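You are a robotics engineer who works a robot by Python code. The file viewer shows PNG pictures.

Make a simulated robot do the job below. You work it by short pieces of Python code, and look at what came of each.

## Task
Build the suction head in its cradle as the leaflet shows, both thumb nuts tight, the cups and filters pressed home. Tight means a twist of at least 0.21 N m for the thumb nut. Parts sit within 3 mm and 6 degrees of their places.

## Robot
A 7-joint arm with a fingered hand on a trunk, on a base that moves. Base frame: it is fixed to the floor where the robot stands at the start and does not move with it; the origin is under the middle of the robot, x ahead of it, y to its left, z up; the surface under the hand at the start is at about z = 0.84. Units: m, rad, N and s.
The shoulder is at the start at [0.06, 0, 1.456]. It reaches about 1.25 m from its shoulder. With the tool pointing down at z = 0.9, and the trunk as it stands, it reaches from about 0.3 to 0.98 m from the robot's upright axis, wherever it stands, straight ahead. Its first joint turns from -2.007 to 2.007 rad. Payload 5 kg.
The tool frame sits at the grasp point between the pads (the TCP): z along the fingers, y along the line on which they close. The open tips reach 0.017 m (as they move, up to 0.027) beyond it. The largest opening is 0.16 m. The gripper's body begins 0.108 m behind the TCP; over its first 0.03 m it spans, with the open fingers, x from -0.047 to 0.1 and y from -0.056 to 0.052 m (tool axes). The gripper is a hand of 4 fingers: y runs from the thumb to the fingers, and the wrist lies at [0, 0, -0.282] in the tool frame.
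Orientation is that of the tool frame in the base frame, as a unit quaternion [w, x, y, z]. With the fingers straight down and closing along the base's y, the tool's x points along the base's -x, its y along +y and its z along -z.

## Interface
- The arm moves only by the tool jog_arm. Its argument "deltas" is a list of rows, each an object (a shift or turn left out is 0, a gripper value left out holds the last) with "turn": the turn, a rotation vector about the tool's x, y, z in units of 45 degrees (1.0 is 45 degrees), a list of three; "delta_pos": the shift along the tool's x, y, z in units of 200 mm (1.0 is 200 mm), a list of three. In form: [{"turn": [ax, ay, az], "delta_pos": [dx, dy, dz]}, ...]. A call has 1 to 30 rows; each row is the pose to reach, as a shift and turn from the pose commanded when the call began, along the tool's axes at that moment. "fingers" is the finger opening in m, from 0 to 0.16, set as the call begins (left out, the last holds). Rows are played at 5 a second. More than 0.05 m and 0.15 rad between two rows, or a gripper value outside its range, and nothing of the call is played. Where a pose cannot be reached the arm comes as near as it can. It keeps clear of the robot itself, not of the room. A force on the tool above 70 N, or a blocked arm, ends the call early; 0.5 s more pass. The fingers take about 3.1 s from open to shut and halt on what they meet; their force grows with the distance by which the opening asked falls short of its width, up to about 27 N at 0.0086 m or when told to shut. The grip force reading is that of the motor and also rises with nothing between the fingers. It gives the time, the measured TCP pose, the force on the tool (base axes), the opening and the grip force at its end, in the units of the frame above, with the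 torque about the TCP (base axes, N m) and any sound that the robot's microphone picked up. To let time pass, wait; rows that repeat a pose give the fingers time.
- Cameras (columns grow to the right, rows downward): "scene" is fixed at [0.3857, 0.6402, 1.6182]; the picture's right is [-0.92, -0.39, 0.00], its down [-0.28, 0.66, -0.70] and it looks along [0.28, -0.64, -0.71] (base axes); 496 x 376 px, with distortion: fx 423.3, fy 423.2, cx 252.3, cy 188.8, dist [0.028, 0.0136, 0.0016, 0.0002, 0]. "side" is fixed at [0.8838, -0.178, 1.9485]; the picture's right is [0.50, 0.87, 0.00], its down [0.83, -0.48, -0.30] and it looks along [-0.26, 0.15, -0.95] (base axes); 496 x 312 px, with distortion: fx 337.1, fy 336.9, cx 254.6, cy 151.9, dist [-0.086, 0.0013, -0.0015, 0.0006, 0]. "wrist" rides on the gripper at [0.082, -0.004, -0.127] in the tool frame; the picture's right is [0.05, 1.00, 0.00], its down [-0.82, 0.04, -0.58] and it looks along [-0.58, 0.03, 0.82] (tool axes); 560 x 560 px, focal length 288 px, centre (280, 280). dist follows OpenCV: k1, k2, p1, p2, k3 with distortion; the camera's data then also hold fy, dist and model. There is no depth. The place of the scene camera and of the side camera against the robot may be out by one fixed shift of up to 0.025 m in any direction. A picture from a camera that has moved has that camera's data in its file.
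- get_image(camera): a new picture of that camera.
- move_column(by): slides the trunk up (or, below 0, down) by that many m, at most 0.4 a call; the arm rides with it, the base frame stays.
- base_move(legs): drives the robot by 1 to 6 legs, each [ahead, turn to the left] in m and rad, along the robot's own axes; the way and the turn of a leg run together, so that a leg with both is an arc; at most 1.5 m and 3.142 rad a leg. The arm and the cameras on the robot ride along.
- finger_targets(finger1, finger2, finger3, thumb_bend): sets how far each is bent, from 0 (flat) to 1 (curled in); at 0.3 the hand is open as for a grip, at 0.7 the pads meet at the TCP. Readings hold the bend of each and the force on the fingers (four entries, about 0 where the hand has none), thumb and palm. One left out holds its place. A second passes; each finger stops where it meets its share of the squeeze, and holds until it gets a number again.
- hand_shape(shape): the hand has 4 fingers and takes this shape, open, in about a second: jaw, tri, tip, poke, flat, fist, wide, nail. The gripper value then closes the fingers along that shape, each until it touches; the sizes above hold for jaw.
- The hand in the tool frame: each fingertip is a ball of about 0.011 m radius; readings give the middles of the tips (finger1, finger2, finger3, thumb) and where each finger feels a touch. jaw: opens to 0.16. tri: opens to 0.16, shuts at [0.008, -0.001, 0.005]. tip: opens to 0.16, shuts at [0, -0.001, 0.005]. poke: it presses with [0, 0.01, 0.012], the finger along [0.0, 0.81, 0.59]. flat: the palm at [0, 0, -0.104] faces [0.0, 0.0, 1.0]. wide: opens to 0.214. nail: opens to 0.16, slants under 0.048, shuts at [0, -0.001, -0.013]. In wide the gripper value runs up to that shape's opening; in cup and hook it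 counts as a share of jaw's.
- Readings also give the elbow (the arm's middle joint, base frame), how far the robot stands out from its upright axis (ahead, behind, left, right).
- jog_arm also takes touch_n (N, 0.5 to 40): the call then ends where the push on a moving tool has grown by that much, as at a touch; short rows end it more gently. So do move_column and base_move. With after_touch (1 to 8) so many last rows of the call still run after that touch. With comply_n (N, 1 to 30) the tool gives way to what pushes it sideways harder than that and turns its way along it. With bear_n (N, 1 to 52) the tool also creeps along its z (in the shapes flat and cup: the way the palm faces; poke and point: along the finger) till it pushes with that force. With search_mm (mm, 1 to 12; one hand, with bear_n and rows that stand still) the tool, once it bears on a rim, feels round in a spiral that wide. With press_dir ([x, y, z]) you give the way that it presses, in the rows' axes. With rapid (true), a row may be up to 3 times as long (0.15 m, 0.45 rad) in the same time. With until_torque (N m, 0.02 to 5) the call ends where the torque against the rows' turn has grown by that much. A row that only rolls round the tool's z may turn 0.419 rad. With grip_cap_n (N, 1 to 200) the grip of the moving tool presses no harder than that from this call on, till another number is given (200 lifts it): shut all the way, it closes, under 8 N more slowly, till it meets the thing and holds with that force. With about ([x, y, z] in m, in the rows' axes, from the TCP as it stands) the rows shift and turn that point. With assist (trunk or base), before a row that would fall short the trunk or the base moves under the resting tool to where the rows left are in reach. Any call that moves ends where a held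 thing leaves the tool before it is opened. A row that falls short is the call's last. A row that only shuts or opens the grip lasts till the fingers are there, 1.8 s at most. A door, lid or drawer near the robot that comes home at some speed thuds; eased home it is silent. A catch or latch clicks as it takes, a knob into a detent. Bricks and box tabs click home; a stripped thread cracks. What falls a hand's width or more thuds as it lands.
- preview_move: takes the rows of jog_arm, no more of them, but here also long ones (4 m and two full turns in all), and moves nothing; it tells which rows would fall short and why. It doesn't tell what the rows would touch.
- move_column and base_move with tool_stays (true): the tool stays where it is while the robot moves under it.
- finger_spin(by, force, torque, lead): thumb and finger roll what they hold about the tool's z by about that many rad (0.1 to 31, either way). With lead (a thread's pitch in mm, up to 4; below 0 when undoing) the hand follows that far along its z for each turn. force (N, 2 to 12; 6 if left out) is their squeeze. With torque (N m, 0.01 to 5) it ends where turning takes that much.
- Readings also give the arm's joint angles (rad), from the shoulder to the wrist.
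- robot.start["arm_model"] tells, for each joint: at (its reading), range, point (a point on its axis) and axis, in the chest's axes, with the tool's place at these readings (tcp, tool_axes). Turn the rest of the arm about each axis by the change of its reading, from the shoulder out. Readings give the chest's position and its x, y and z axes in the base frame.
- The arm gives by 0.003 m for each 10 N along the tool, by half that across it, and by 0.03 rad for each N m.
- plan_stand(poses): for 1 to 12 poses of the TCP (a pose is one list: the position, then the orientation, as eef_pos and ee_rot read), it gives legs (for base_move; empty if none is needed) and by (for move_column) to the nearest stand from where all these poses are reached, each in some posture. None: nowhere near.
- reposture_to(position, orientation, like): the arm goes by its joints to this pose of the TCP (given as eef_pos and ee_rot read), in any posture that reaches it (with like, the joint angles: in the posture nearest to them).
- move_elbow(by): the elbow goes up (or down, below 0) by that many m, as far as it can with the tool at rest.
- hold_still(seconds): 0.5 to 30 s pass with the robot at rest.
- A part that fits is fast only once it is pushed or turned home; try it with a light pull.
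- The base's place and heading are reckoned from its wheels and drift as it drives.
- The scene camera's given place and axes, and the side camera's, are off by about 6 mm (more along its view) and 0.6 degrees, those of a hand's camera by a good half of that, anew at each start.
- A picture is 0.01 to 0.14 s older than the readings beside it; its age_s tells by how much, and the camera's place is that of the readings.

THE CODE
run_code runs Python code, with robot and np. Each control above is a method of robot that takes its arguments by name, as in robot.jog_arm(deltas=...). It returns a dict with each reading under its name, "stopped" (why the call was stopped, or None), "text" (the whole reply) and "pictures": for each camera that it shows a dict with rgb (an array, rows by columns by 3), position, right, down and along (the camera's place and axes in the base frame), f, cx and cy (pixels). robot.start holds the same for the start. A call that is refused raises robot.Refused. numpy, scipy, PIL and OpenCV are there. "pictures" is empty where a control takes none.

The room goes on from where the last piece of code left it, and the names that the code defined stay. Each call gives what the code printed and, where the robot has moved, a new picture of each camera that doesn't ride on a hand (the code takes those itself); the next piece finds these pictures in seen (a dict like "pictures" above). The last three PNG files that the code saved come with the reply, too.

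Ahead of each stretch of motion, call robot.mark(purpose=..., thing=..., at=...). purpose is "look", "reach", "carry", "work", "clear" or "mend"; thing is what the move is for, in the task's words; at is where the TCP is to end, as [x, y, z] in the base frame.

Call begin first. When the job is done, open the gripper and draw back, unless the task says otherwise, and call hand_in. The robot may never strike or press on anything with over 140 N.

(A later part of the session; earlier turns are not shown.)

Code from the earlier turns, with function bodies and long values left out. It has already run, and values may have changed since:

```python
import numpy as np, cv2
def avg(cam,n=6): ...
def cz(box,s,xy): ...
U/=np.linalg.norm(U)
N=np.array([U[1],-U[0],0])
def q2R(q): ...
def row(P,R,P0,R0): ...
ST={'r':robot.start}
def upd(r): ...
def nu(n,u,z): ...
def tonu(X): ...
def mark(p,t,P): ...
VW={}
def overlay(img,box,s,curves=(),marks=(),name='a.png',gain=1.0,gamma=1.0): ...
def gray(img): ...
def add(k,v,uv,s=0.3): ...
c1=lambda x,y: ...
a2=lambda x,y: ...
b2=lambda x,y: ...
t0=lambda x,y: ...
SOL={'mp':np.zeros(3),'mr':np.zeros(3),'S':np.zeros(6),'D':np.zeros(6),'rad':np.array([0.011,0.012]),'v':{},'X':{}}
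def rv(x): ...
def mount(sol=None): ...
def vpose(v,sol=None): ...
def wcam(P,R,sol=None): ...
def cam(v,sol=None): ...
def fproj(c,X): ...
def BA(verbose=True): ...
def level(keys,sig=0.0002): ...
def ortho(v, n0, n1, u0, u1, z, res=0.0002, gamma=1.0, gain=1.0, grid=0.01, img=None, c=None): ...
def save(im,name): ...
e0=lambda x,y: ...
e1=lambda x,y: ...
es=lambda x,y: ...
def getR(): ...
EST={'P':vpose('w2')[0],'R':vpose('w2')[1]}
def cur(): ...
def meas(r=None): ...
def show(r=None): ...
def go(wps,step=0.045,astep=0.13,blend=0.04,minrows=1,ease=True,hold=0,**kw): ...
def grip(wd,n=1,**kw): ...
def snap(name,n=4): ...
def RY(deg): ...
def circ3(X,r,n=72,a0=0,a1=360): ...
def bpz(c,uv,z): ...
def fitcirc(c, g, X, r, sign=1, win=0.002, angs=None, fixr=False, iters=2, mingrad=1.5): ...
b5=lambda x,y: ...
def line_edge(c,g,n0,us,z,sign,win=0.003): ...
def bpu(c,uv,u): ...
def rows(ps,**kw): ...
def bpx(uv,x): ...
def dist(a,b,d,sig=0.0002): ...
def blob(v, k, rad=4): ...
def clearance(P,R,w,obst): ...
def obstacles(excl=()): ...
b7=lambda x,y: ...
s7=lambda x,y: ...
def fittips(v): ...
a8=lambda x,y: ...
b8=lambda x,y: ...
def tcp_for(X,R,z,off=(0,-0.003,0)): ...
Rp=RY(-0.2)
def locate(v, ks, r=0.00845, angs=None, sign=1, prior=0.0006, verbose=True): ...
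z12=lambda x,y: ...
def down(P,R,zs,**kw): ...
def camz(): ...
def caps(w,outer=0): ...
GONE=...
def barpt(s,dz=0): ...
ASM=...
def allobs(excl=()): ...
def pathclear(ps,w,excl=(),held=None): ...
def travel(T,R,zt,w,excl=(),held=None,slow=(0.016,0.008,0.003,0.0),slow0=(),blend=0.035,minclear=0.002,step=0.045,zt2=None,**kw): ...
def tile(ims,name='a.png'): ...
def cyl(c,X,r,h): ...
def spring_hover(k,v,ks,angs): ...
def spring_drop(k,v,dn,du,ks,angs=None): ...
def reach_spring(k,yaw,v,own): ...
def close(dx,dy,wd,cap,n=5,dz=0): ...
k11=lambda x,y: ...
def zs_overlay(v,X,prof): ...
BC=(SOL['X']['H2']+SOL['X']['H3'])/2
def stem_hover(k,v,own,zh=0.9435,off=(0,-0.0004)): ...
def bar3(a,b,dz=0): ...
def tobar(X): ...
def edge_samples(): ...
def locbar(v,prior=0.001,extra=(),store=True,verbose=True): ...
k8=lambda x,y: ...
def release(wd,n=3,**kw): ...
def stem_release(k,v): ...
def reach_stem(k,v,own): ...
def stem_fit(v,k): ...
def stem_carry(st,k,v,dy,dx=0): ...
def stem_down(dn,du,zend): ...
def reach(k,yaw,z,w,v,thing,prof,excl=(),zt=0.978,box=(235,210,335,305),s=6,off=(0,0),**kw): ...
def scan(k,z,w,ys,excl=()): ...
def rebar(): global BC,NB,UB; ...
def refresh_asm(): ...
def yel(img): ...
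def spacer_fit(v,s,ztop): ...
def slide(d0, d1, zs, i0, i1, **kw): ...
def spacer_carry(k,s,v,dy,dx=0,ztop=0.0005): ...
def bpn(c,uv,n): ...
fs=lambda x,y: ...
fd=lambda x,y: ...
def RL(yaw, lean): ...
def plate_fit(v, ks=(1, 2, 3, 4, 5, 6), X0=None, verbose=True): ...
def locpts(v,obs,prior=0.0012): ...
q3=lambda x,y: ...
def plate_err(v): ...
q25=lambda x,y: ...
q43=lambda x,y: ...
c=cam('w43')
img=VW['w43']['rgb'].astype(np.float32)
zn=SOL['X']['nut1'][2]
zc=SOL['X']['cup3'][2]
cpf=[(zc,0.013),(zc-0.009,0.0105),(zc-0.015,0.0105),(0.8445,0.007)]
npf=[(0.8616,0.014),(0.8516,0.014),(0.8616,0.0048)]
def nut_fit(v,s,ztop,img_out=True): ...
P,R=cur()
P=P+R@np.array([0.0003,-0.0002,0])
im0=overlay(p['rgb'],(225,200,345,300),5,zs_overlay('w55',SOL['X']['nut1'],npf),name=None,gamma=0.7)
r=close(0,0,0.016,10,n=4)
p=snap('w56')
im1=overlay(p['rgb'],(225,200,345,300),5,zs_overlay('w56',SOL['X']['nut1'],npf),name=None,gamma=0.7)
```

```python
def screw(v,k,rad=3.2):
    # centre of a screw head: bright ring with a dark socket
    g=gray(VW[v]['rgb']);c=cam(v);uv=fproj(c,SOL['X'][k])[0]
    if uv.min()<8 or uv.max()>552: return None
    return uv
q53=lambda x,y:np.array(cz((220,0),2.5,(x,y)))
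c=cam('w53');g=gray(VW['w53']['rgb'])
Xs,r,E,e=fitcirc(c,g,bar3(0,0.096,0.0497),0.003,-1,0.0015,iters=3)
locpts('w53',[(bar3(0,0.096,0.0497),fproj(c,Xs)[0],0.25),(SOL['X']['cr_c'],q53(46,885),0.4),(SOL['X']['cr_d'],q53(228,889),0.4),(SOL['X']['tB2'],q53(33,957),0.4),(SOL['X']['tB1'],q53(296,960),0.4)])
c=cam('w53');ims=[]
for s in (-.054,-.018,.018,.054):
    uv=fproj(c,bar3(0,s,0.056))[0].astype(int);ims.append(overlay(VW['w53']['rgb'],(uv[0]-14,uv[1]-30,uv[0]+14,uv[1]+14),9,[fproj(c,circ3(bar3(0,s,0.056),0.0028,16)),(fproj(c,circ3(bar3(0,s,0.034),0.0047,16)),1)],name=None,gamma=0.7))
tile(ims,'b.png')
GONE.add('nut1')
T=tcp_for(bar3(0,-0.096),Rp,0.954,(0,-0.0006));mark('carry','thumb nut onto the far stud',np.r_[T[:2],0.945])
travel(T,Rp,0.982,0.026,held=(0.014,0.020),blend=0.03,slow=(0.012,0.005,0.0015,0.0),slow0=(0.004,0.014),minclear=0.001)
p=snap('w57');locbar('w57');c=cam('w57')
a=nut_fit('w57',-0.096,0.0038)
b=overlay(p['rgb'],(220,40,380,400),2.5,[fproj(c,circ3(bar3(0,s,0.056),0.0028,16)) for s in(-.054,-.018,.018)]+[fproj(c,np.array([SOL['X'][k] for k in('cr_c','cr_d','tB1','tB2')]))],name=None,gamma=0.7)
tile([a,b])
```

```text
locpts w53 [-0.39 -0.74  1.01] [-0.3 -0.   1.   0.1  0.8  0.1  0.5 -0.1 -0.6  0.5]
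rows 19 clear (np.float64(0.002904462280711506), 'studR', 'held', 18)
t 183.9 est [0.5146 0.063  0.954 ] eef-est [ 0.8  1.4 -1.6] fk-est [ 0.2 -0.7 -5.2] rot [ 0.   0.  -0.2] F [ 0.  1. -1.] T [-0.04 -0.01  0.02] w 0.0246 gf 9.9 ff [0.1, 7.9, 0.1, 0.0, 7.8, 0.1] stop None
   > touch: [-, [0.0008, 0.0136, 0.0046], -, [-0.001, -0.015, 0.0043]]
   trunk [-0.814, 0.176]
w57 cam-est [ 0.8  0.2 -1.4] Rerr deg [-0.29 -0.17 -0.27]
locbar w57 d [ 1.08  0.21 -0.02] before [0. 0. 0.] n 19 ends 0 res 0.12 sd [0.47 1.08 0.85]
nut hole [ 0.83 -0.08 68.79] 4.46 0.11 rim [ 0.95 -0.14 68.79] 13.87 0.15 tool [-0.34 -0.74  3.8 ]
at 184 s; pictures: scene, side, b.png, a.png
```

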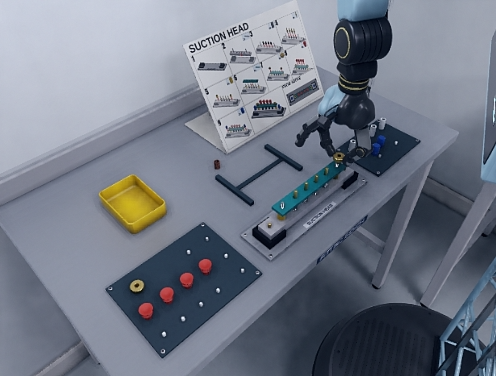

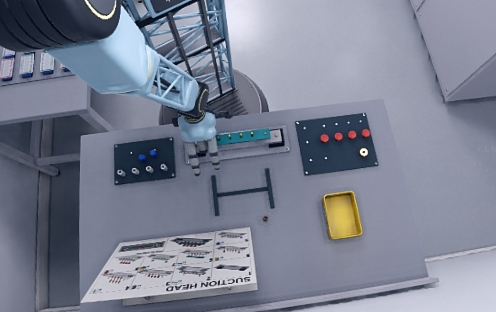

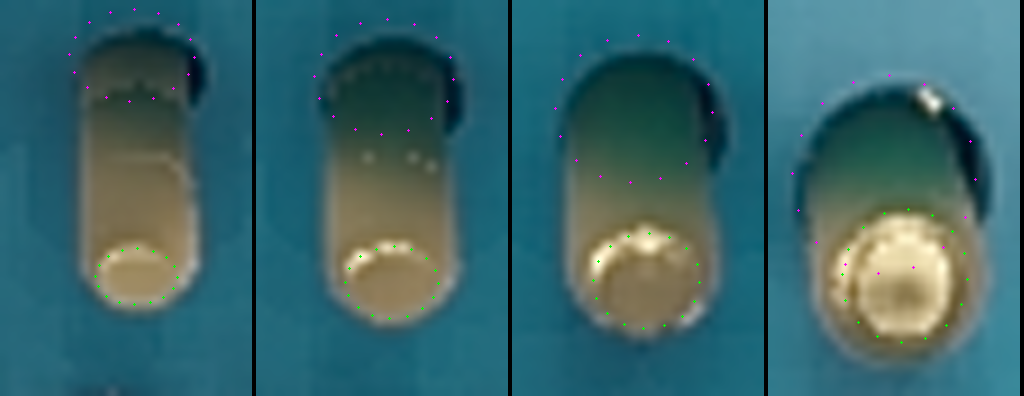

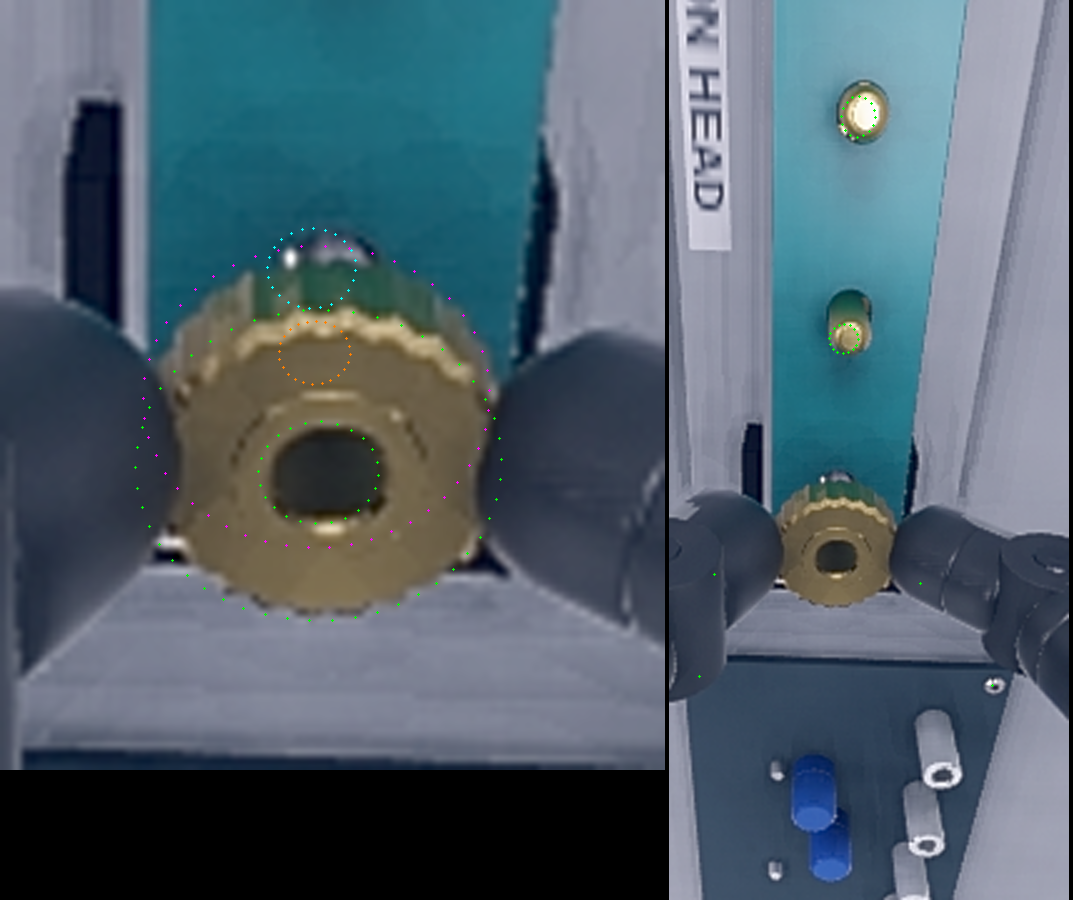

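```python
c=cam('w53');PT={}
for s,(x,y),x0 in [(-.054,(138,277),0),(-.018,(392,281),256),(.018,(647,282),512),(.054,(904,286),768)]:
    uv=fproj(c,bar3(0,s,0.056))[0].astype(int);q=cz((uv[0]-14,uv[1]-30),9,(x-x0,y));PT[s]=bpz(c,q,BC[2]+0.056)[0];print(s,np.round(tobar(PT[s])*1e3,2))
q57=lambda x,y:np.array(cz((220,40),2.5,(x-669,y)))
c=cam('w57');g=gray(VW['w57']['rgb'])
Xp,r,E,e=fitcirc(c,g,bpz(c,q57(863,113),BC[2]+0.056)[0],0.0025,-1,0.001,iters=3);print(r,e)
locpts('w57',[(PT[-.018],fproj(c,Xp)[0],0.4),(PT[-.054],q57(848,340),0.5),(SOL['X']['tB1'],q57(994,686),0.4),(SOL['X']['f1'],q57(813,819),0.8)],prior=0.0012)
a=nut_fit('w57',-0.096,0.0038)
```

```text
-0.054 [  0.15 -54.06  56.  ]
-0.018 [  0.02 -17.88  56.  ]
0.018 [ 0.04 17.94 56.  ]
0.054 [ 0.01 53.6  56.  ]
0.0025675113539754403 0.10535671192845458
locpts w57 [ 0.31 -0.36 -1.32] [-0.4  0.6  0.4 -1.5  0.4  0.   0.1  0.1]
nut hole [ 0.06 -0.66 67.49] 4.46 0.11 rim [ 0.17 -0.72 67.49] 13.86 0.17 tool [-0.35 -0.75  3.8 ]
at 184 s; pictures: none, as the robot has not moved
```

```python
P,R=cur();P=P+nu(-0.0002,0.0006,0)
r=down(P,R,[0.9535,0.9523,0.951,0.9497,0.9484,0.947,0.9456,0.9442,0.9428,0.9414,0.940,0.9386,0.9372,0.936],touch_n=3)
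p=snap('w58');c=cam('w58');g=gray(p['rgb'])
def locpins(v,ss,extra=()):
    c=cam(v);g=gray(VW[v]['rgb']);o=list(extra)
    for s in ss:
        X,r,E,e=fitcirc(c,g,PT[s],0.0026,-1,0.0014,iters=4);print(' pin',s,np.round(tonu(X-PT[s])*1e3,2),round(r*1e3,2),round(e,2))
        if e<0.2 and 0.002<r<0.0032:o.append((PT[s],fproj(c,X)[0],0.4))
    if o: locpts(v,o)
locpins('w58',[-.018]);a=nut_fit('w58',-0.096,0.0038);tile([a])
```

```text
t 186.8 est [0.5153 0.0656 0.9413] eef-est [0. 0. 0.] fk-est [ 0.1 -2.4 -3.9] rot [ 0.   0.  -0.2] F [0.6 0.6 0.8] T [-0.04 -0.01 -0.03] w 0.0246 gf 9.9 ff [0.0, 8.3, 0.0, 0.1, 7.9, 0.0] stop stopped in row 12: the force on the tool changed by as much as was asked; the commanded pose now lies on the row's line, as far along as the tool got
   > touch: [-, [-0.0002, 0.0122, 0.0041], -, [-0.0005, -0.0146, 0.004]]
   > stopped in row 12: the force on the tool changed by as much as was asked; the commanded pose now lies on the row's line, as far along as the tool got
   trunk [-0.815, 0.175]
w58 cam-est [1.6 0.8 1.1] Rerr deg [-0.37 -0.21 -0.08]
 pin -0.018 [-1.11  0.35  0.  ] 2.5 0.1
locpts w58 [ 1.09 -0.34  0.06] [0.1 0. ]
nut hole [ 0.58 -0.04 56.17] 4.42 0.12 rim [ 0.43  0.11 56.17] 13.74 0.19 tool [-0.13 -1.08  3.8 ]
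at 187 s; pictures: scene, side, a.png
```

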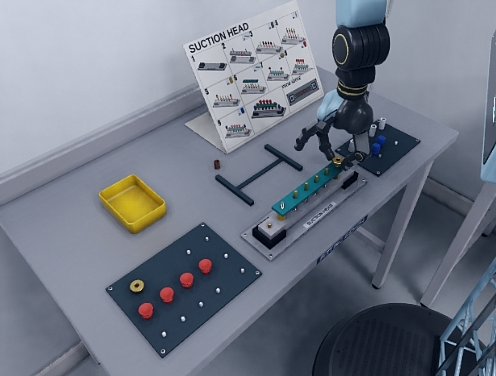

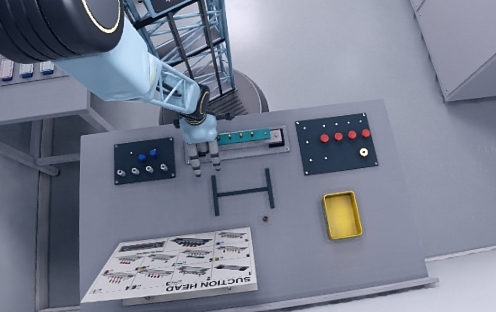

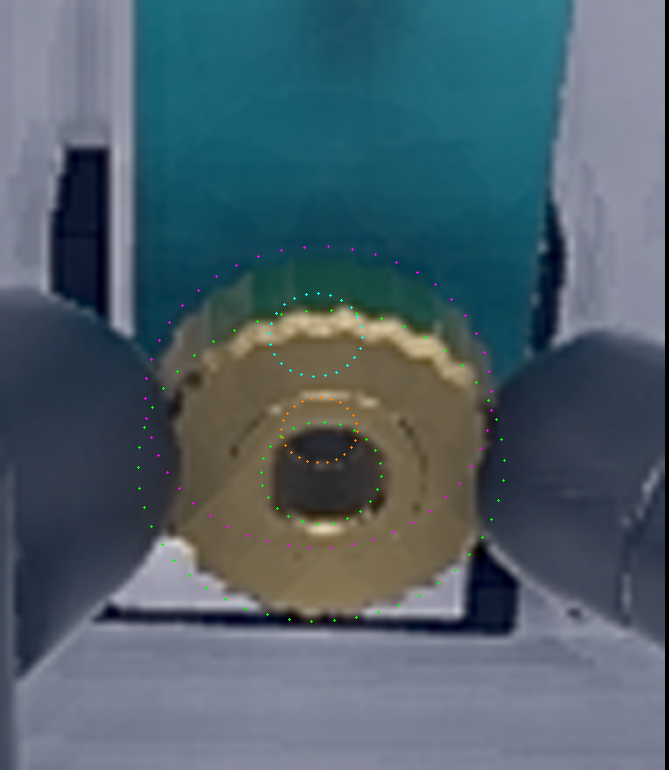

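```python
mark('work','thumb nut on the far stud',EST['P']-[0,0,0.006])
r=upd(robot.finger_spin(by=12.6,force=6,torque=0.15,lead=1.25));print(r['text'])
EST['P'][2]=r['eef_pos'][2]
p=snap('w59');locpins('w59',[-.018]);a=nut_fit('w59',-0.096,0.0038);tile([a])
```

```text
t: 232.7
eef_pos: [0.4986, -0.1368, 0.9394]
ee_rot: [-0.004, -0.535, 0.845, -0.002]
contact_force: [-0.4, 0.4, 0.5]
mean force: [-0.16, 0.18, 0.15]
torque: [-0.03, -0.04, 0.04]
gripper_width: 0.0336
gripper_force: 0.0
shape: tip
bend: [0.01, 0.61, 0.02, 0.62]
finger forces: [0.1, 0.1, 0.0, 0.0, 0.0, 0.0]
fingertips: [[0.0295, 0.1252, -0.0142], [0.0001, 0.0282, 0.007], [-0.0301, 0.1237, -0.0149], [-0.0002, -0.0296, 0.0046]]
joint angles: [1.052, 1.232, 0.588, 2.421, 0.963, -0.705, 1.916]
elbow: [0.4451, -0.4047, 1.5879]
trunk travel left (down, up): [-0.815, 0.175]
robot x, y, heading: [0.1203, -0.0018, 0.001]
stands out: [0.46, 0.31, 0.35, 0.505]
chest position: [0.1206, 0.0011, 1.4579]
chest axes: [[1.0, -0.0002, -0.0001], [0.0002, 1.0, 0.0001], [0.0001, -0.0001, 1.0]]
fingers rolled: 12.601
strokes: 5
w59 cam-est [-0.5  1.1  0.2] Rerr deg [  0.16   0.83 177.42]
 pin -0.018 [ 0.56 -0.07  0.  ] 2.65 0.1
locpts w59 [-0.53  0.01  0.04] [0.1 0. ]
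nut hole [ 0.24  0.02 54.25] 4.83 0.1 rim [ 0.23  0.2  54.25] 12.8 0.15 tool [ 0.36 -0.38  3.8 ]
at 233 s; pictures: scene, side, a.png
```

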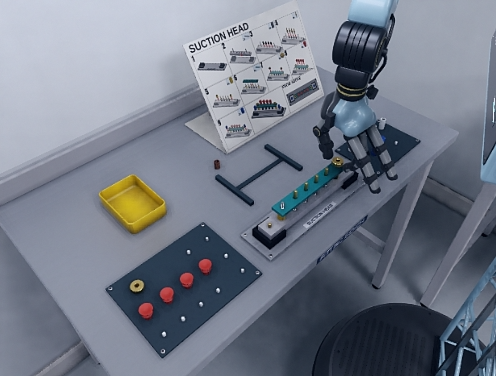

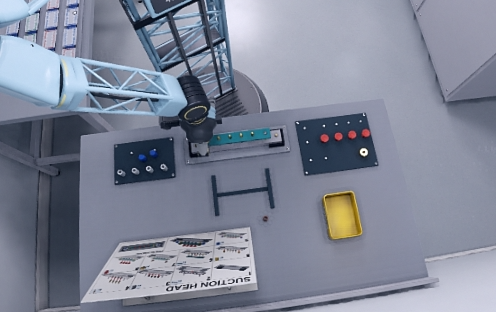

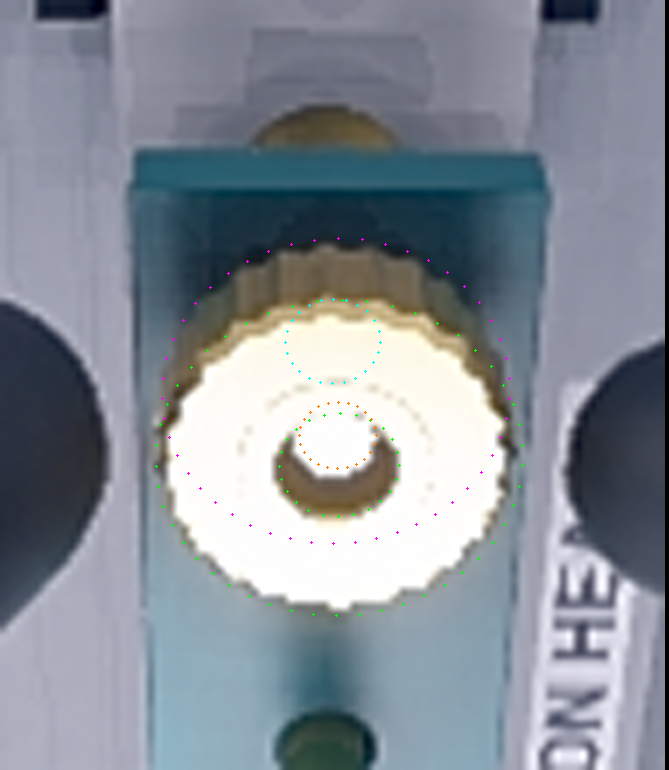

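```python
Rm=VW['w59']['R'];print('tilt',np.degrees(tonu(Rm[:,2])[:2]));yaw_now=np.degrees(np.arctan2(Rm[:,1]@U,Rm[:,1]@N));print(yaw_now,tonu(EST['P']))
c=cam('w59')
overlay(VW['w59']['rgb'],(200,60,400,470),2.5,[fproj(c,circ3(PT[s],0.0028,16)) for s in PT]+[(fproj(c,np.array([bar3(a_,b_,0.034) for a_ in(-0.017,0.017) for b_ in np.arange(-0.1115,0.112,0.006)])),1)],name='a.png',gamma=0.9)
ob={k:v for k,v in ASM.items() if k[0]=='P' or k=='studL'}
OUTER=1
for y in range(-240,-105,10):
    print(y,[np.round(clearance(np.r_[bar3(0,-0.096)[:2],0.9365],RY(y),w,ob)[0]*1e3,1) for w in(0.025,0.035)],end='; ')
P0=EST['P'];R0=RY(yaw_now)
print(robot.preview_move(deltas=[row(P0,RY(y),P0,R0) for y in(-200,-220,-232,-238)])['text'])
```

```text
tilt [-0.1125 -0.5322]
177.2237421210806 [0.5144 0.0636 0.9394]
-240 [np.float64(7.2), np.float64(6.4)]; -230 [np.float64(12.2), np.float64(12.0)]; -220 [np.float64(17.1), np.float64(17.1)]; -210 [np.float64(21.1), np.float64(21.7)]; -200 [np.float64(24.8), np.float64(26.1)]; -190 [np.float64(28.5), np.float64(30.4)]; -180 [np.float64(31.9), np.float64(34.4)]; -170 [np.float64(28.2), np.float64(30.5)]; -160 [np.float64(23.9), np.float64(25.6)]; -150 [np.float64(19.4), np.float64(20.5)]; -140 [np.float64(14.9), np.float64(15.1)]; -130 [np.float64(9.9), np.float64(9.7)]; -120 [np.float64(4.8), np.float64(3.9)]; -110 [np.float64(0.1), np.float64(-2.0)]; every row is in reach
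fingertips at the last pose, as now bent (base frame): [[0.449, -0.018, 0.954], [0.494, -0.109, 0.933], [0.508, -0.009, 0.954], [0.504, -0.166, 0.935]]
at 233 s; pictures: scene, side, a.png
```

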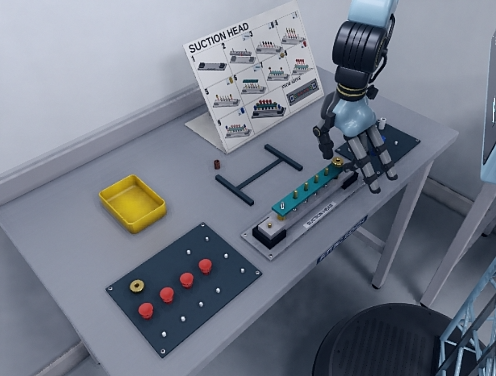

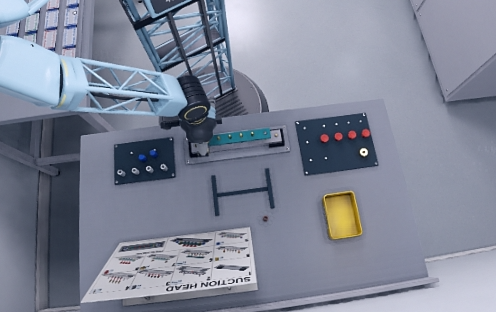

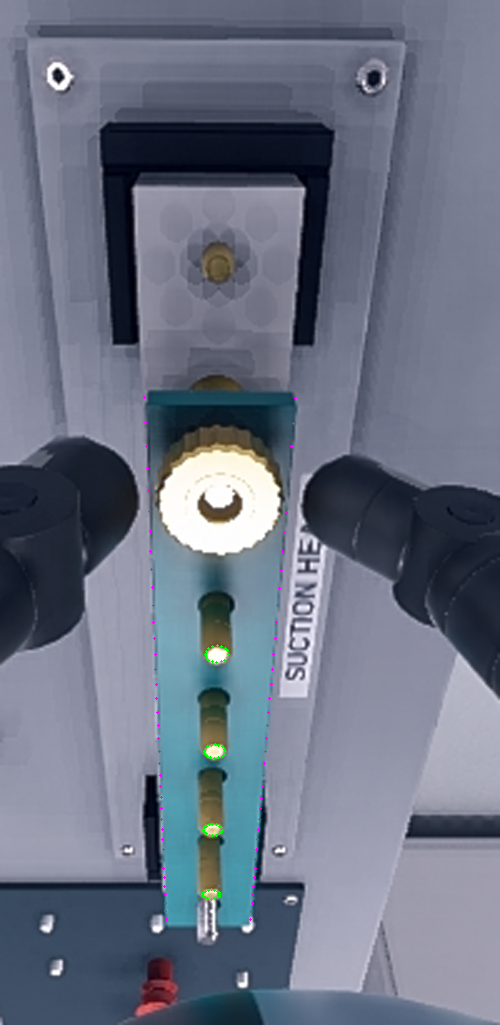

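```python
EST['R']=RY(yaw_now);YAW=yaw_now-360
def turn_rows(P,y0,y1,step,n0):
    n=int(np.ceil(abs(np.radians(y1-y0))/step));return [(P,RY(y0))]*n0+[(P,RY(y)) for y in np.linspace(y0,y1,n+1)[1:]]
def yaw_meas(r):
    Rm=q2R(r['ee_rot']);y=np.degrees(np.arctan2(Rm[:,1]@U,Rm[:,1]@N));return y+360*np.round((YAW-y)/360)
def stroke(P,y1,cap=8,tq=0.12,step=0.26,n0=1,wd=0.014):
    global YAW
    r=rows(turn_rows(P,YAW,y1,step,n0),fingers=wd,grip_cap_n=cap,until_torque=tq)
    YAW=(YAW+y1)/2
    if r['stopped']: YAW=yaw_meas(r);EST['P']=P.copy();EST['R']=RY(YAW)
    else: YAW=y1
    print('yaw',YAW);return r
def back(P,y1):
    global YAW
    r=rows(turn_rows(P,YAW,y1,0.4,1),fingers=0.035);YAW=y1;return r
Pn=EST['P'].copy();Pn[2]=0.9372
r=rows([(Pn,RY(YAW))])
r=stroke(Pn,-232)
if not r['stopped']:
    back(Pn,-123);r=stroke(Pn,-232)
p=snap('w60');a=nut_fit('w60',-0.096,0.0038);tile([a])
```

```text
t 233.2 est [0.5144 0.0636 0.9372] eef-est [-0.5  1.8  1.2] fk-est [ 0.1 -0.6 -2.1] rot [  0.     0.   177.22] F [-0.4  0.4 -0.4] T [ 0.01 -0.01 -0.03] w 0.0336 gf 0.0 ff [0.0, 0.0, 0.1, 0.0, 0.1, 0.1] stop None
   trunk [-0.815, 0.175]
t 235.4 est [0.5144 0.0636 0.9372] eef-est [-1.6  1.2  1. ] fk-est [-0.3  0.9 -0.4] rot [  0.   0. 128.] F [ 2.1 -0.8  0.3] T [-0.04 -0.03  0.02] w 0.024 gf 8.0 ff [0.1, 6.4, 0.0, 0.0, 8.9, 0.0] stop None
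   > touch: [-, [-0.0007, 0.0129, 0.0062], -, [0.0012, -0.0137, 0.0035]]
   trunk [-0.815, 0.175]
yaw -232
t 238.0 est [0.5144 0.0636 0.9372] eef-est [-1.4  0.8  0.7] fk-est [-0.4 -1.3 -3.8] rot [   0.    0. -123.] F [ 0.1  0.5 -0.1] T [-0.02 -0.01  0.  ] w 0.0347 gf 0.1 ff [0.0, 0.0, 0.0, 0.0, 0.0, 0.1] stop None
   trunk [-0.815, 0.175]
t 240.9 est [0.5144 0.0636 0.9372] eef-est [-1.   1.   0.6] fk-est [-0.5 -0.9 -1.9] rot [  0.   0. 128.] F [0.5 0.6 0.3] T [0.06 0.01 0.02] w 0.0235 gf 7.9 ff [0.0, 6.3, 0.1, 0.1, 5.9, 0.0] stop None
   > touch: [-, [-0.0002, 0.0132, 0.0061], -, [-0.0009, -0.014, 0.0043]]
   trunk [-0.815, 0.175]
yaw -232
w60 cam-est [0.4 1.7 2. ] Rerr deg [-0.38  0.17 -0.13]
nut hole [ 1.78  1.09 52.  ] 4.83 0.07 rim [ 2.08  0.22 52.  ] 13.64 0.34 tool [-1.12 -1.33  3.8 ]
at 241 s; pictures: scene, side, a.png
```

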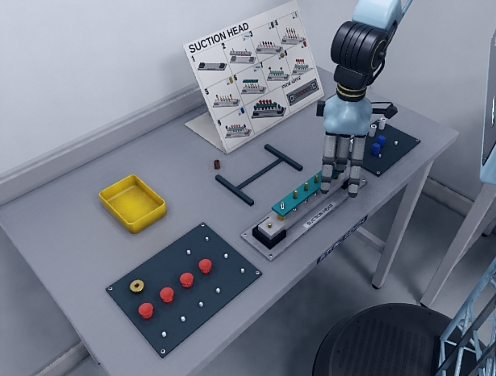

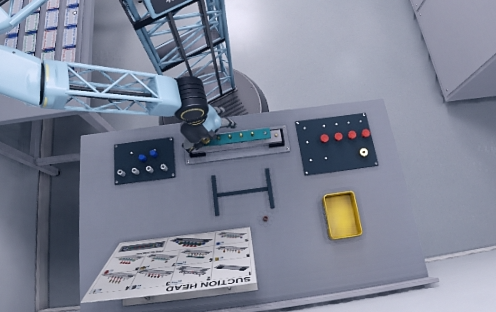

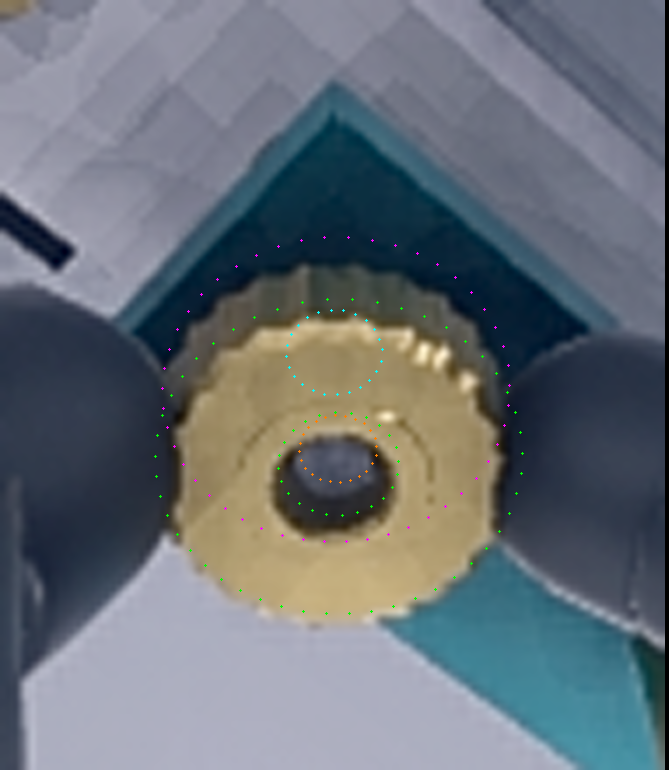

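```python
Pn=Pn+nu(0.0009,0.0002,-0.0004)
for i in range(5):
    back(Pn,-123);r=stroke(Pn,-232)
    if r['stopped']: break
p=snap('w61');a=nut_fit('w61',-0.096,0.0045);tile([a])
```

```text
t 243.6 est [0.5153 0.0638 0.9368] eef-est [-1.5  2.1 -0. ] fk-est [-0.7  0.  -4. ] rot [   0.    0. -123.] F [ 0.2 -0.3 -1.2] T [-0.02 -0.03 -0.01] w 0.0346 gf 0.1 ff [0.1, 0.0, 0.0, 0.1, 0.1, 0.0] stop None
   trunk [-0.815, 0.175]
t 246.4 est [0.5153 0.0638 0.9368] eef-est [-2.   2.  -0.2] fk-est [-0.9 -0.4 -0.2] rot [  0.   0. 128.] F [ 0.6 -3.  -0.5] T [0.02 0.05 0.04] w 0.023 gf 8.1 ff [0.0, 6.2, 0.0, 0.0, 8.7, 0.0] stop None
   > touch: [-, [-0.001, 0.0142, 0.0052], -, [0.0007, -0.0137, 0.0038]]
   trunk [-0.815, 0.175]
yaw -232
t 249.0 est [0.5153 0.0638 0.9368] eef-est [-1.1  2.6  1.1] fk-est [-0.3 -0.3 -3.2] rot [   0.    0. -123.] F [ 0.2 -0.7 -0.6] T [-0.01  0.01  0.03] w 0.035 gf 0.0 ff [0.0, 0.1, 0.0, 0.0, 0.0, 0.0] stop None
   trunk [-0.815, 0.175]
t 251.8 est [0.5153 0.0638 0.9368] eef-est [-1.   2.2  0.6] fk-est [-0.3 -0.7 -1.2] rot [  0.   0. 128.] F [-0.2  0.6 -0.4] T [0.02 0.01 0.  ] w 0.0222 gf 7.7 ff [0.0, 7.3, 0.0, 0.1, 5.9, 0.1] stop None
   > touch: [-, [0.0012, 0.0127, 0.0057], -, [-0.0008, -0.014, 0.0041]]
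   trunk [-0.815, 0.175]
yaw -232
t 254.4 est [0.5153 0.0638 0.9368] eef-est [-0.6  2.4  0.8] fk-est [-0.4 -0.2 -3.6] rot [   0.    0. -123.] F [-0.4 -0.7  0. ] T [-0.01  0.01 -0.02] w 0.0342 gf 0.1 ff [0.0, 0.1, 0.0, 0.0, 0.0, 0.1] stop None
   trunk [-0.815, 0.175]
t 257.5 est [0.5153 0.0638 0.9368] eef-est [-1.8  3.1  1.4] fk-est [-1.5 -0.2 -3.5] rot [  0.   0. 128.] F [-0.3 -0.5 -0.2] T [0.   0.04 0.03] w 0.0225 gf 7.9 ff [0.1, 7.6, 0.0, 0.0, 6.8, 0.0] stop None
   > touch: [-, [-0.0001, 0.0146, 0.0054], -, [0.0005, -0.014, 0.0042]]
   trunk [-0.815, 0.175]
yaw -232
t 260.0 est [0.5153 0.0638 0.9368] eef-est [-2.1  2.5  1. ] fk-est [-0.2 -0.7 -4.5] rot [   0.    0. -123.] F [-0.6  0.4 -0.1] T [ 0.07 -0.03  0.  ] w 0.0336 gf 0.0 ff [0.0, 0.1, 0.0, 0.0, 0.3, 0.1] stop None
   trunk [-0.815, 0.175]
t 262.9 est [0.5153 0.0638 0.9368] eef-est [-1.9  3.2  1.1] fk-est [-0.8 -0.9 -3. ] rot [  0.   0. 128.] F [-0.4 -0.5  0.5] T [-0.03 -0.    0.  ] w 0.0239 gf 7.9 ff [0.0, 6.3, 0.1, 0.0, 6.7, 0.1] stop None
   > touch: [-, [0.0003, 0.0131, 0.006], -, [-0.0009, -0.0136, 0.0041]]
   trunk [-0.815, 0.175]
yaw -232
t 265.6 est [0.5153 0.0638 0.9368] eef-est [-2.   3.3  1.6] fk-est [-1.  -1.5 -1.6] rot [   0.    0. -123.] F [-0.   0.5  0.6] T [-0.03 -0.    0.02] w 0.0344 gf 0.0 ff [0.0, 0.0, 0.0, 0.1, 0.1, 0.0] stop None
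   trunk [-0.815, 0.175]
t 268.6 est [0.5153 0.0638 0.9368] eef-est [-2.3  3.2  1.1] fk-est [-0.8  0.  -3.7] rot [  0.   0. 128.] F [ 0.2 -0.2 -0.7] T [-0.01 -0.04  0.05] w 0.0231 gf 7.5 ff [0.0, 7.0, 0.0, 0.0, 7.8, 0.0] stop None
   > touch: [-, [-0.0005, 0.0126, 0.0058], -, [0.0009, -0.0144, 0.0041]]
   trunk [-0.815, 0.175]
yaw -232
w61 cam-est [-0.8  1.4 -0.3] Rerr deg [-0.45  0.39 -0.37]
nut hole [ 1.73  1.02 50.9 ] 4.85 0.1 rim [ 2.69 -0.15 50.9 ] 13.82 0.24 tool [-0.55 -1.6   4.5 ]
at 269 s; pictures: scene, side, a.png
```

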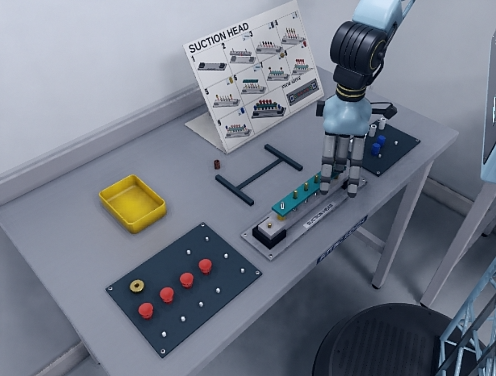

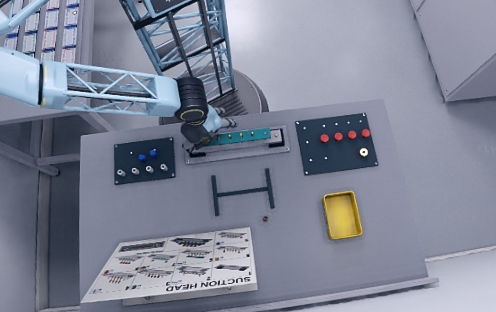

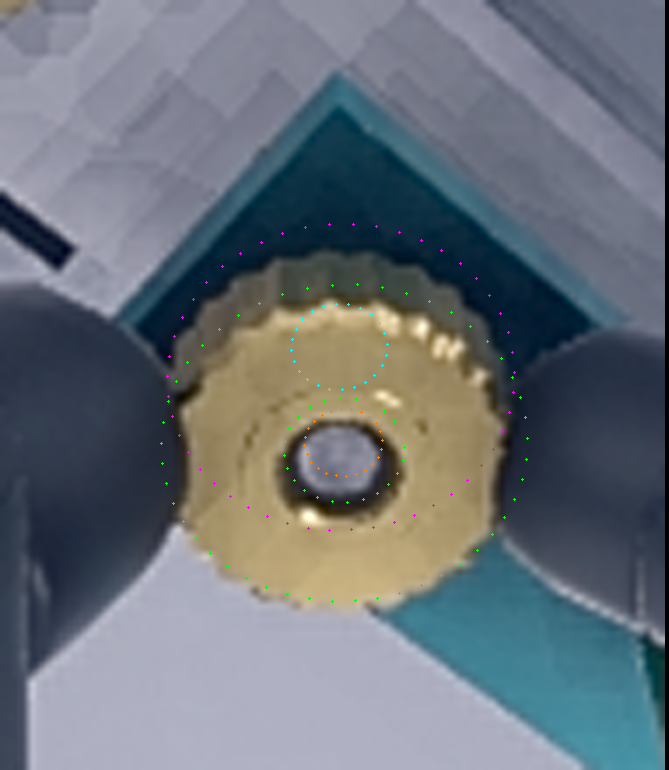

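```python
for i in range(3):
    back(Pn,-123);r=stroke(Pn,-232,step=0.2)
    if r['stopped']: break
p=snap('w62');a=nut_fit('w62',-0.096,0.005);tile([a])
```

```text
t 271.1 est [0.5153 0.0638 0.9368] eef-est [-0.9  0.5  0.3] fk-est [-0.6 -0.5 -5.4] rot [   0.    0. -123.] F [-0.7  1.1 -0.1] T [ 0.04 -0.01 -0.01] w 0.0337 gf 0.1 ff [0.1, 0.0, 0.0, 0.0, 0.1, 0.0] stop None
   trunk [-0.815, 0.175]
t 274.8 est [0.5142 0.066  0.9372] eef-est [0. 0. 0.] fk-est [ 1.1 -2.9 -1.8] rot [  0.   0. 128.] F [-0.4 -0.1  0.3] T [-0.01  0.03  0.16] w 0.0226 gf 8.0 ff [0.0, 8.3, 0.1, 0.0, 8.3, 0.0] stop stopped in row 11: the torque grew by the amount asked; the commanded pose is now the measured one
   > touch: [-, [-0.0011, 0.0148, 0.0063], -, [0.0026, -0.0137, 0.0041]]
   > stopped in row 11: the torque grew by the amount asked; the commanded pose is now the measured one
   trunk [-0.813, 0.177]
yaw -231.66709094109456
w62 cam-est [0.1 0.5 0.8] Rerr deg [-0.81  0.22  0.04]
nut hole [ 1.37  0.87 50.4 ] 4.85 0.09 rim [ 1.75 -0.   50.4 ] 13.57 0.27 tool [ 0.09 -0.87  5.01]
at 275 s; pictures: scene, side, a.png
```

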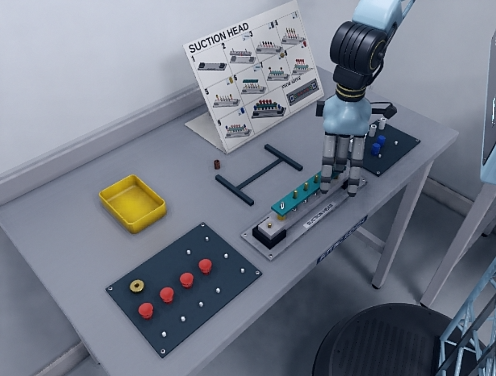

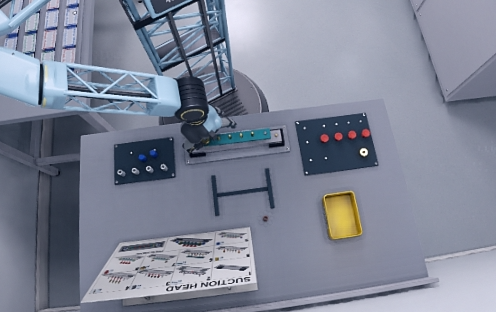

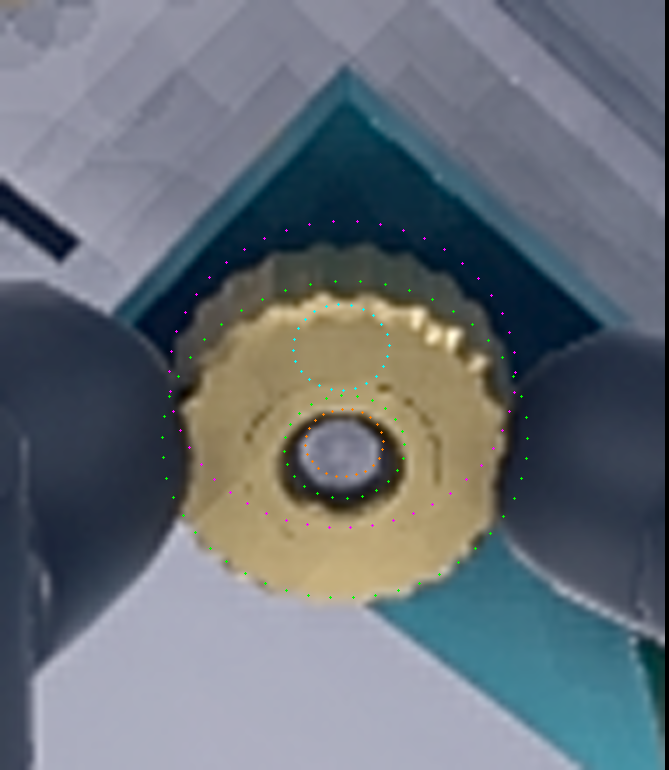

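```python
EST['P']=nu(0.5142,0.0640,0.9372);EST['R']=VW['w62']['R'].copy()
Pn=nu(0.5143,0.0635,0.9358)
r=rows([(EST['P'],EST['R'])]+turn_rows(Pn,YAW,-160,0.35,0),fingers=0.035);YAW=-160
r=stroke(Pn,-225,cap=20,tq=0.27,step=0.045,wd=0.008)
r=upd(robot.hold_still(seconds=0.5));print(r['text'])
```

```text
t 277.2 est [0.5143 0.0635 0.9358] eef-est [0.5 2.  0.4] fk-est [-0.1 -0.3  1.2] rot [   0.    0. -160.] F [-0.4  1.1 -0.1] T [-0.   -0.04 -0.02] w 0.0356 gf 0.0 ff [0.1, 0.0, 0.1, 0.1, 0.0, 0.0] stop None
   trunk [-0.813, 0.177]
t 285.8 est [0.5143 0.0635 0.9358] eef-est [0.7 1.9 0.3] fk-est [ 0.4 -0.7 -1.6] rot [  0.   0. 135.] F [0.  0.7 0. ] T [0.03 0.06 0.21] w 0.0188 gf 19.5 ff [0.0, 19.4, 0.0, 0.0, 19.1, 0.0] stop None
   > touch: [-, [-0.0016, 0.0128, 0.0046], -, [0.0011, -0.0142, 0.0032]]
   trunk [-0.813, 0.177]
yaw -225
t: 286.3
eef_pos: [0.5006, -0.1374, 0.9361]
ee_rot: [-0.001, -0.198, 0.98, 0.002]
contact_force: [-0.1, 0.4, 0.4]
mean force: [-0.17, 0.4, -0.01]
torque: [0.04, 0.04, 0.23]
gripper_width: 0.0188
gripper_force: 20.5
shape: tip
bend: [0.26, 0.67, 0.26, 0.65]
finger forces: [0.0, 19.5, 0.1, 0.0, 19.2, 0.0]
fingertips: [[0.03, 0.0949, 0.0052], [0.0, 0.0185, 0.005], [-0.0305, 0.0948, 0.0052], [0.0001, -0.0208, 0.003]]
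touch: [-, [-0.0015, 0.0131, 0.0047], -, [0.0008, -0.0134, 0.0027]]
joint angles: [1.257, 1.386, 0.754, 2.417, 1.021, -0.909, 2.443]
elbow: [0.362, -0.4632, 1.5177]
trunk travel left (down, up): [-0.813, 0.177]
robot x, y, heading: [0.1203, -0.0018, 0.001]
stands out: [0.436, 0.31, 0.35, 0.558]
chest position: [0.1209, 0.0014, 1.4572]
chest axes: [[1.0, -0.0002, 0.0], [0.0002, 1.0, 0.0001], [0.0, -0.0001, 1.0]]
at 286 s; pictures: scene, side
```

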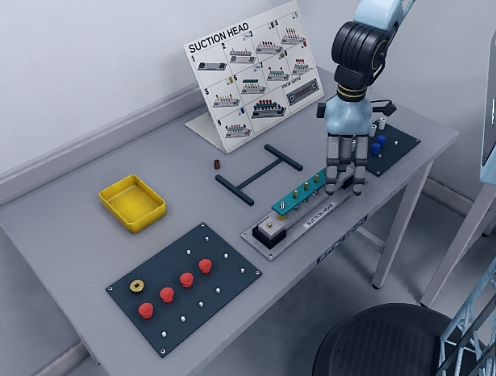

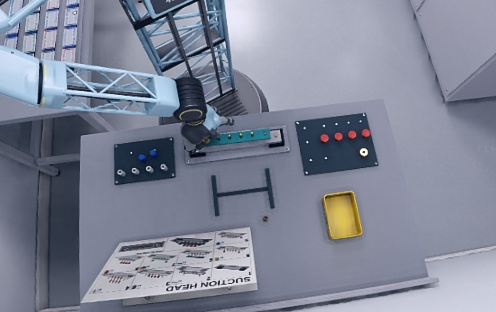

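```python
r=rows(turn_rows(Pn,YAW,-135,0.38,1),fingers=0.035);YAW=-135
r=grip(0.008,grip_cap_n=22)
pa=snap('w63')
r=stroke(Pn,-225,cap=22,tq=0.3,step=0.06,wd=0.008,n0=0)
pb=snap('w64')
tile([overlay(q['rgb'],(250,225,325,295),8,name=None,gamma=0.7) for q in(pa,pb)])
```

```text
t 289.0 est [0.5143 0.0635 0.9358] eef-est [-0.1  1.2  1.1] fk-est [ 1.7 -0.5  0.8] rot [   0.    0. -135.] F [ 0.5 -0.3  0.9] T [ 0.04 -0.03 -0.03] w 0.0366 gf 0.2 ff [0.1, 0.0, 0.0, 0.0, 0.0, 0.1] stop None
   trunk [-0.813, 0.177]
t 290.4 est [0.5143 0.0635 0.9358] eef-est [-0.2  2.1 -0.9] fk-est [ 1.1 -1.6 -0. ] rot [   0.    0. -135.] F [-0.4 -0.3 -0.2] T [-0.02  0.04  0.1 ] w 0.0213 gf 21.6 ff [0.1, 19.1, 0.1, 0.1, 18.6, 0.1] stop None
   > mean force: [-0.87, -0.13, 0.09]
   > touch: [-, [-0.0015, 0.014, 0.0051], -, [0.0011, -0.0131, 0.0029]]
   trunk [-0.813, 0.177]
w63 cam-est [0.2 2.2 0.2] Rerr deg [-0.15  0.15 -0.14]
t 297.9 est [0.5143 0.0635 0.9358] eef-est [3.6 6.8 0.7] fk-est [ 2.7  2.7 -6. ] rot [  0.   0. 135.] F [ 8.4 13.4 17. ] T [ 0.39 -0.56 -0.02] w 0.0178 gf 22.0 ff [0.0, 0.0, 0.1, 0.0, 0.1, 0.0] stop None
   trunk [-0.813, 0.177]
yaw -225
w64 cam-est [ 0.3  1.6 -0.1] Rerr deg [ 0.23 -0.01 -0.3 ]
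at 299 s; pictures: scene, side, a.png
```

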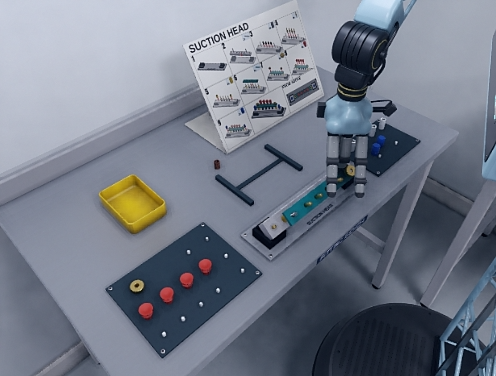

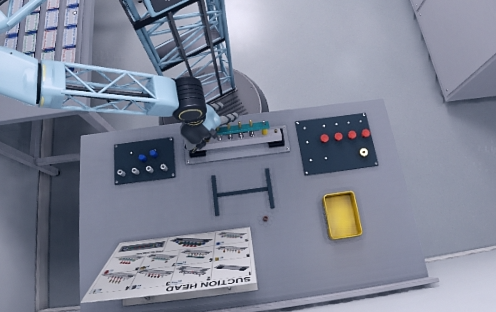

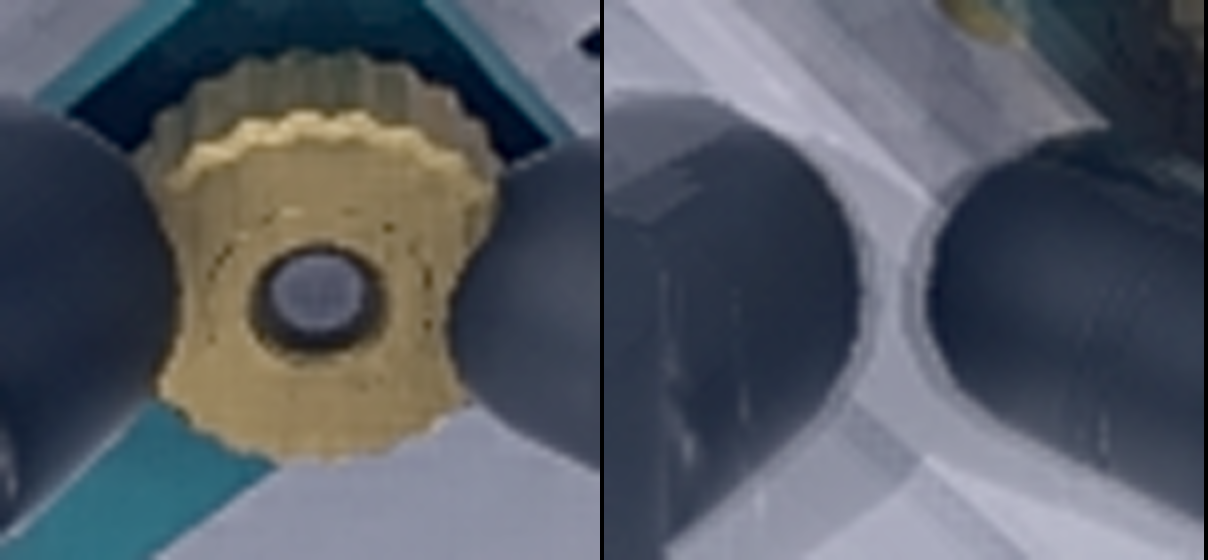

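```python
print(ST['r']['text'])
S3=avg('scene');D3=avg('side');p=snap('w65')
overlay(S3['rgb'],(235,140,385,265),8,name='a.png',gamma=0.8)
overlay(D3['rgb'],(175,100,300,175),9,name='b.png',gamma=0.8)
overlay(p['rgb'],(0,0,560,470),2,name='c.png',gamma=0.7)
```

```text
t: 297.9
eef_pos: [0.5052, -0.134, 0.9365]
ee_rot: [0.003, -0.194, 0.981, 0.002]
contact_force: [12.9, 9.1, 17.0]
torque: [0.14, -0.67, -0.02]
gripper_width: 0.0178
gripper_force: 22.0
shape: tip
bend: [0.24, 0.68, 0.23, 0.66]
finger forces: [0.0, 0.0, 0.1, 0.0, 0.1, 0.0]
fingertips: [[0.0298, 0.0988, 0.0032], [-0.0001, 0.0158, 0.0041], [-0.0299, 0.0989, 0.0028], [-0.0002, -0.0159, 0.0018]]
joint angles: [1.264, 1.408, 0.761, 2.41, 1.009, -0.923, 2.45]
elbow: [0.3603, -0.4625, 1.5099]
joints allow a turn about the tool's z of: [0.873, -6.283]
trunk travel left (down, up): [-0.813, 0.177]
robot x, y, heading: [0.1204, -0.0018, 0.001]
stands out: [0.438, 0.31, 0.35, 0.558]
chest position: [0.1218, 0.0019, 1.4625]
chest axes: [[1.0, 0.0, -0.0006], [0.0, 1.0, -0.0005], [0.0006, 0.0005, 1.0]]
w65 cam-est [ 0.3  1.6 -0.1] Rerr deg [ 0.23 -0.01 -0.3 ]
at 299 s; pictures: a.png, b.png, c.png
```

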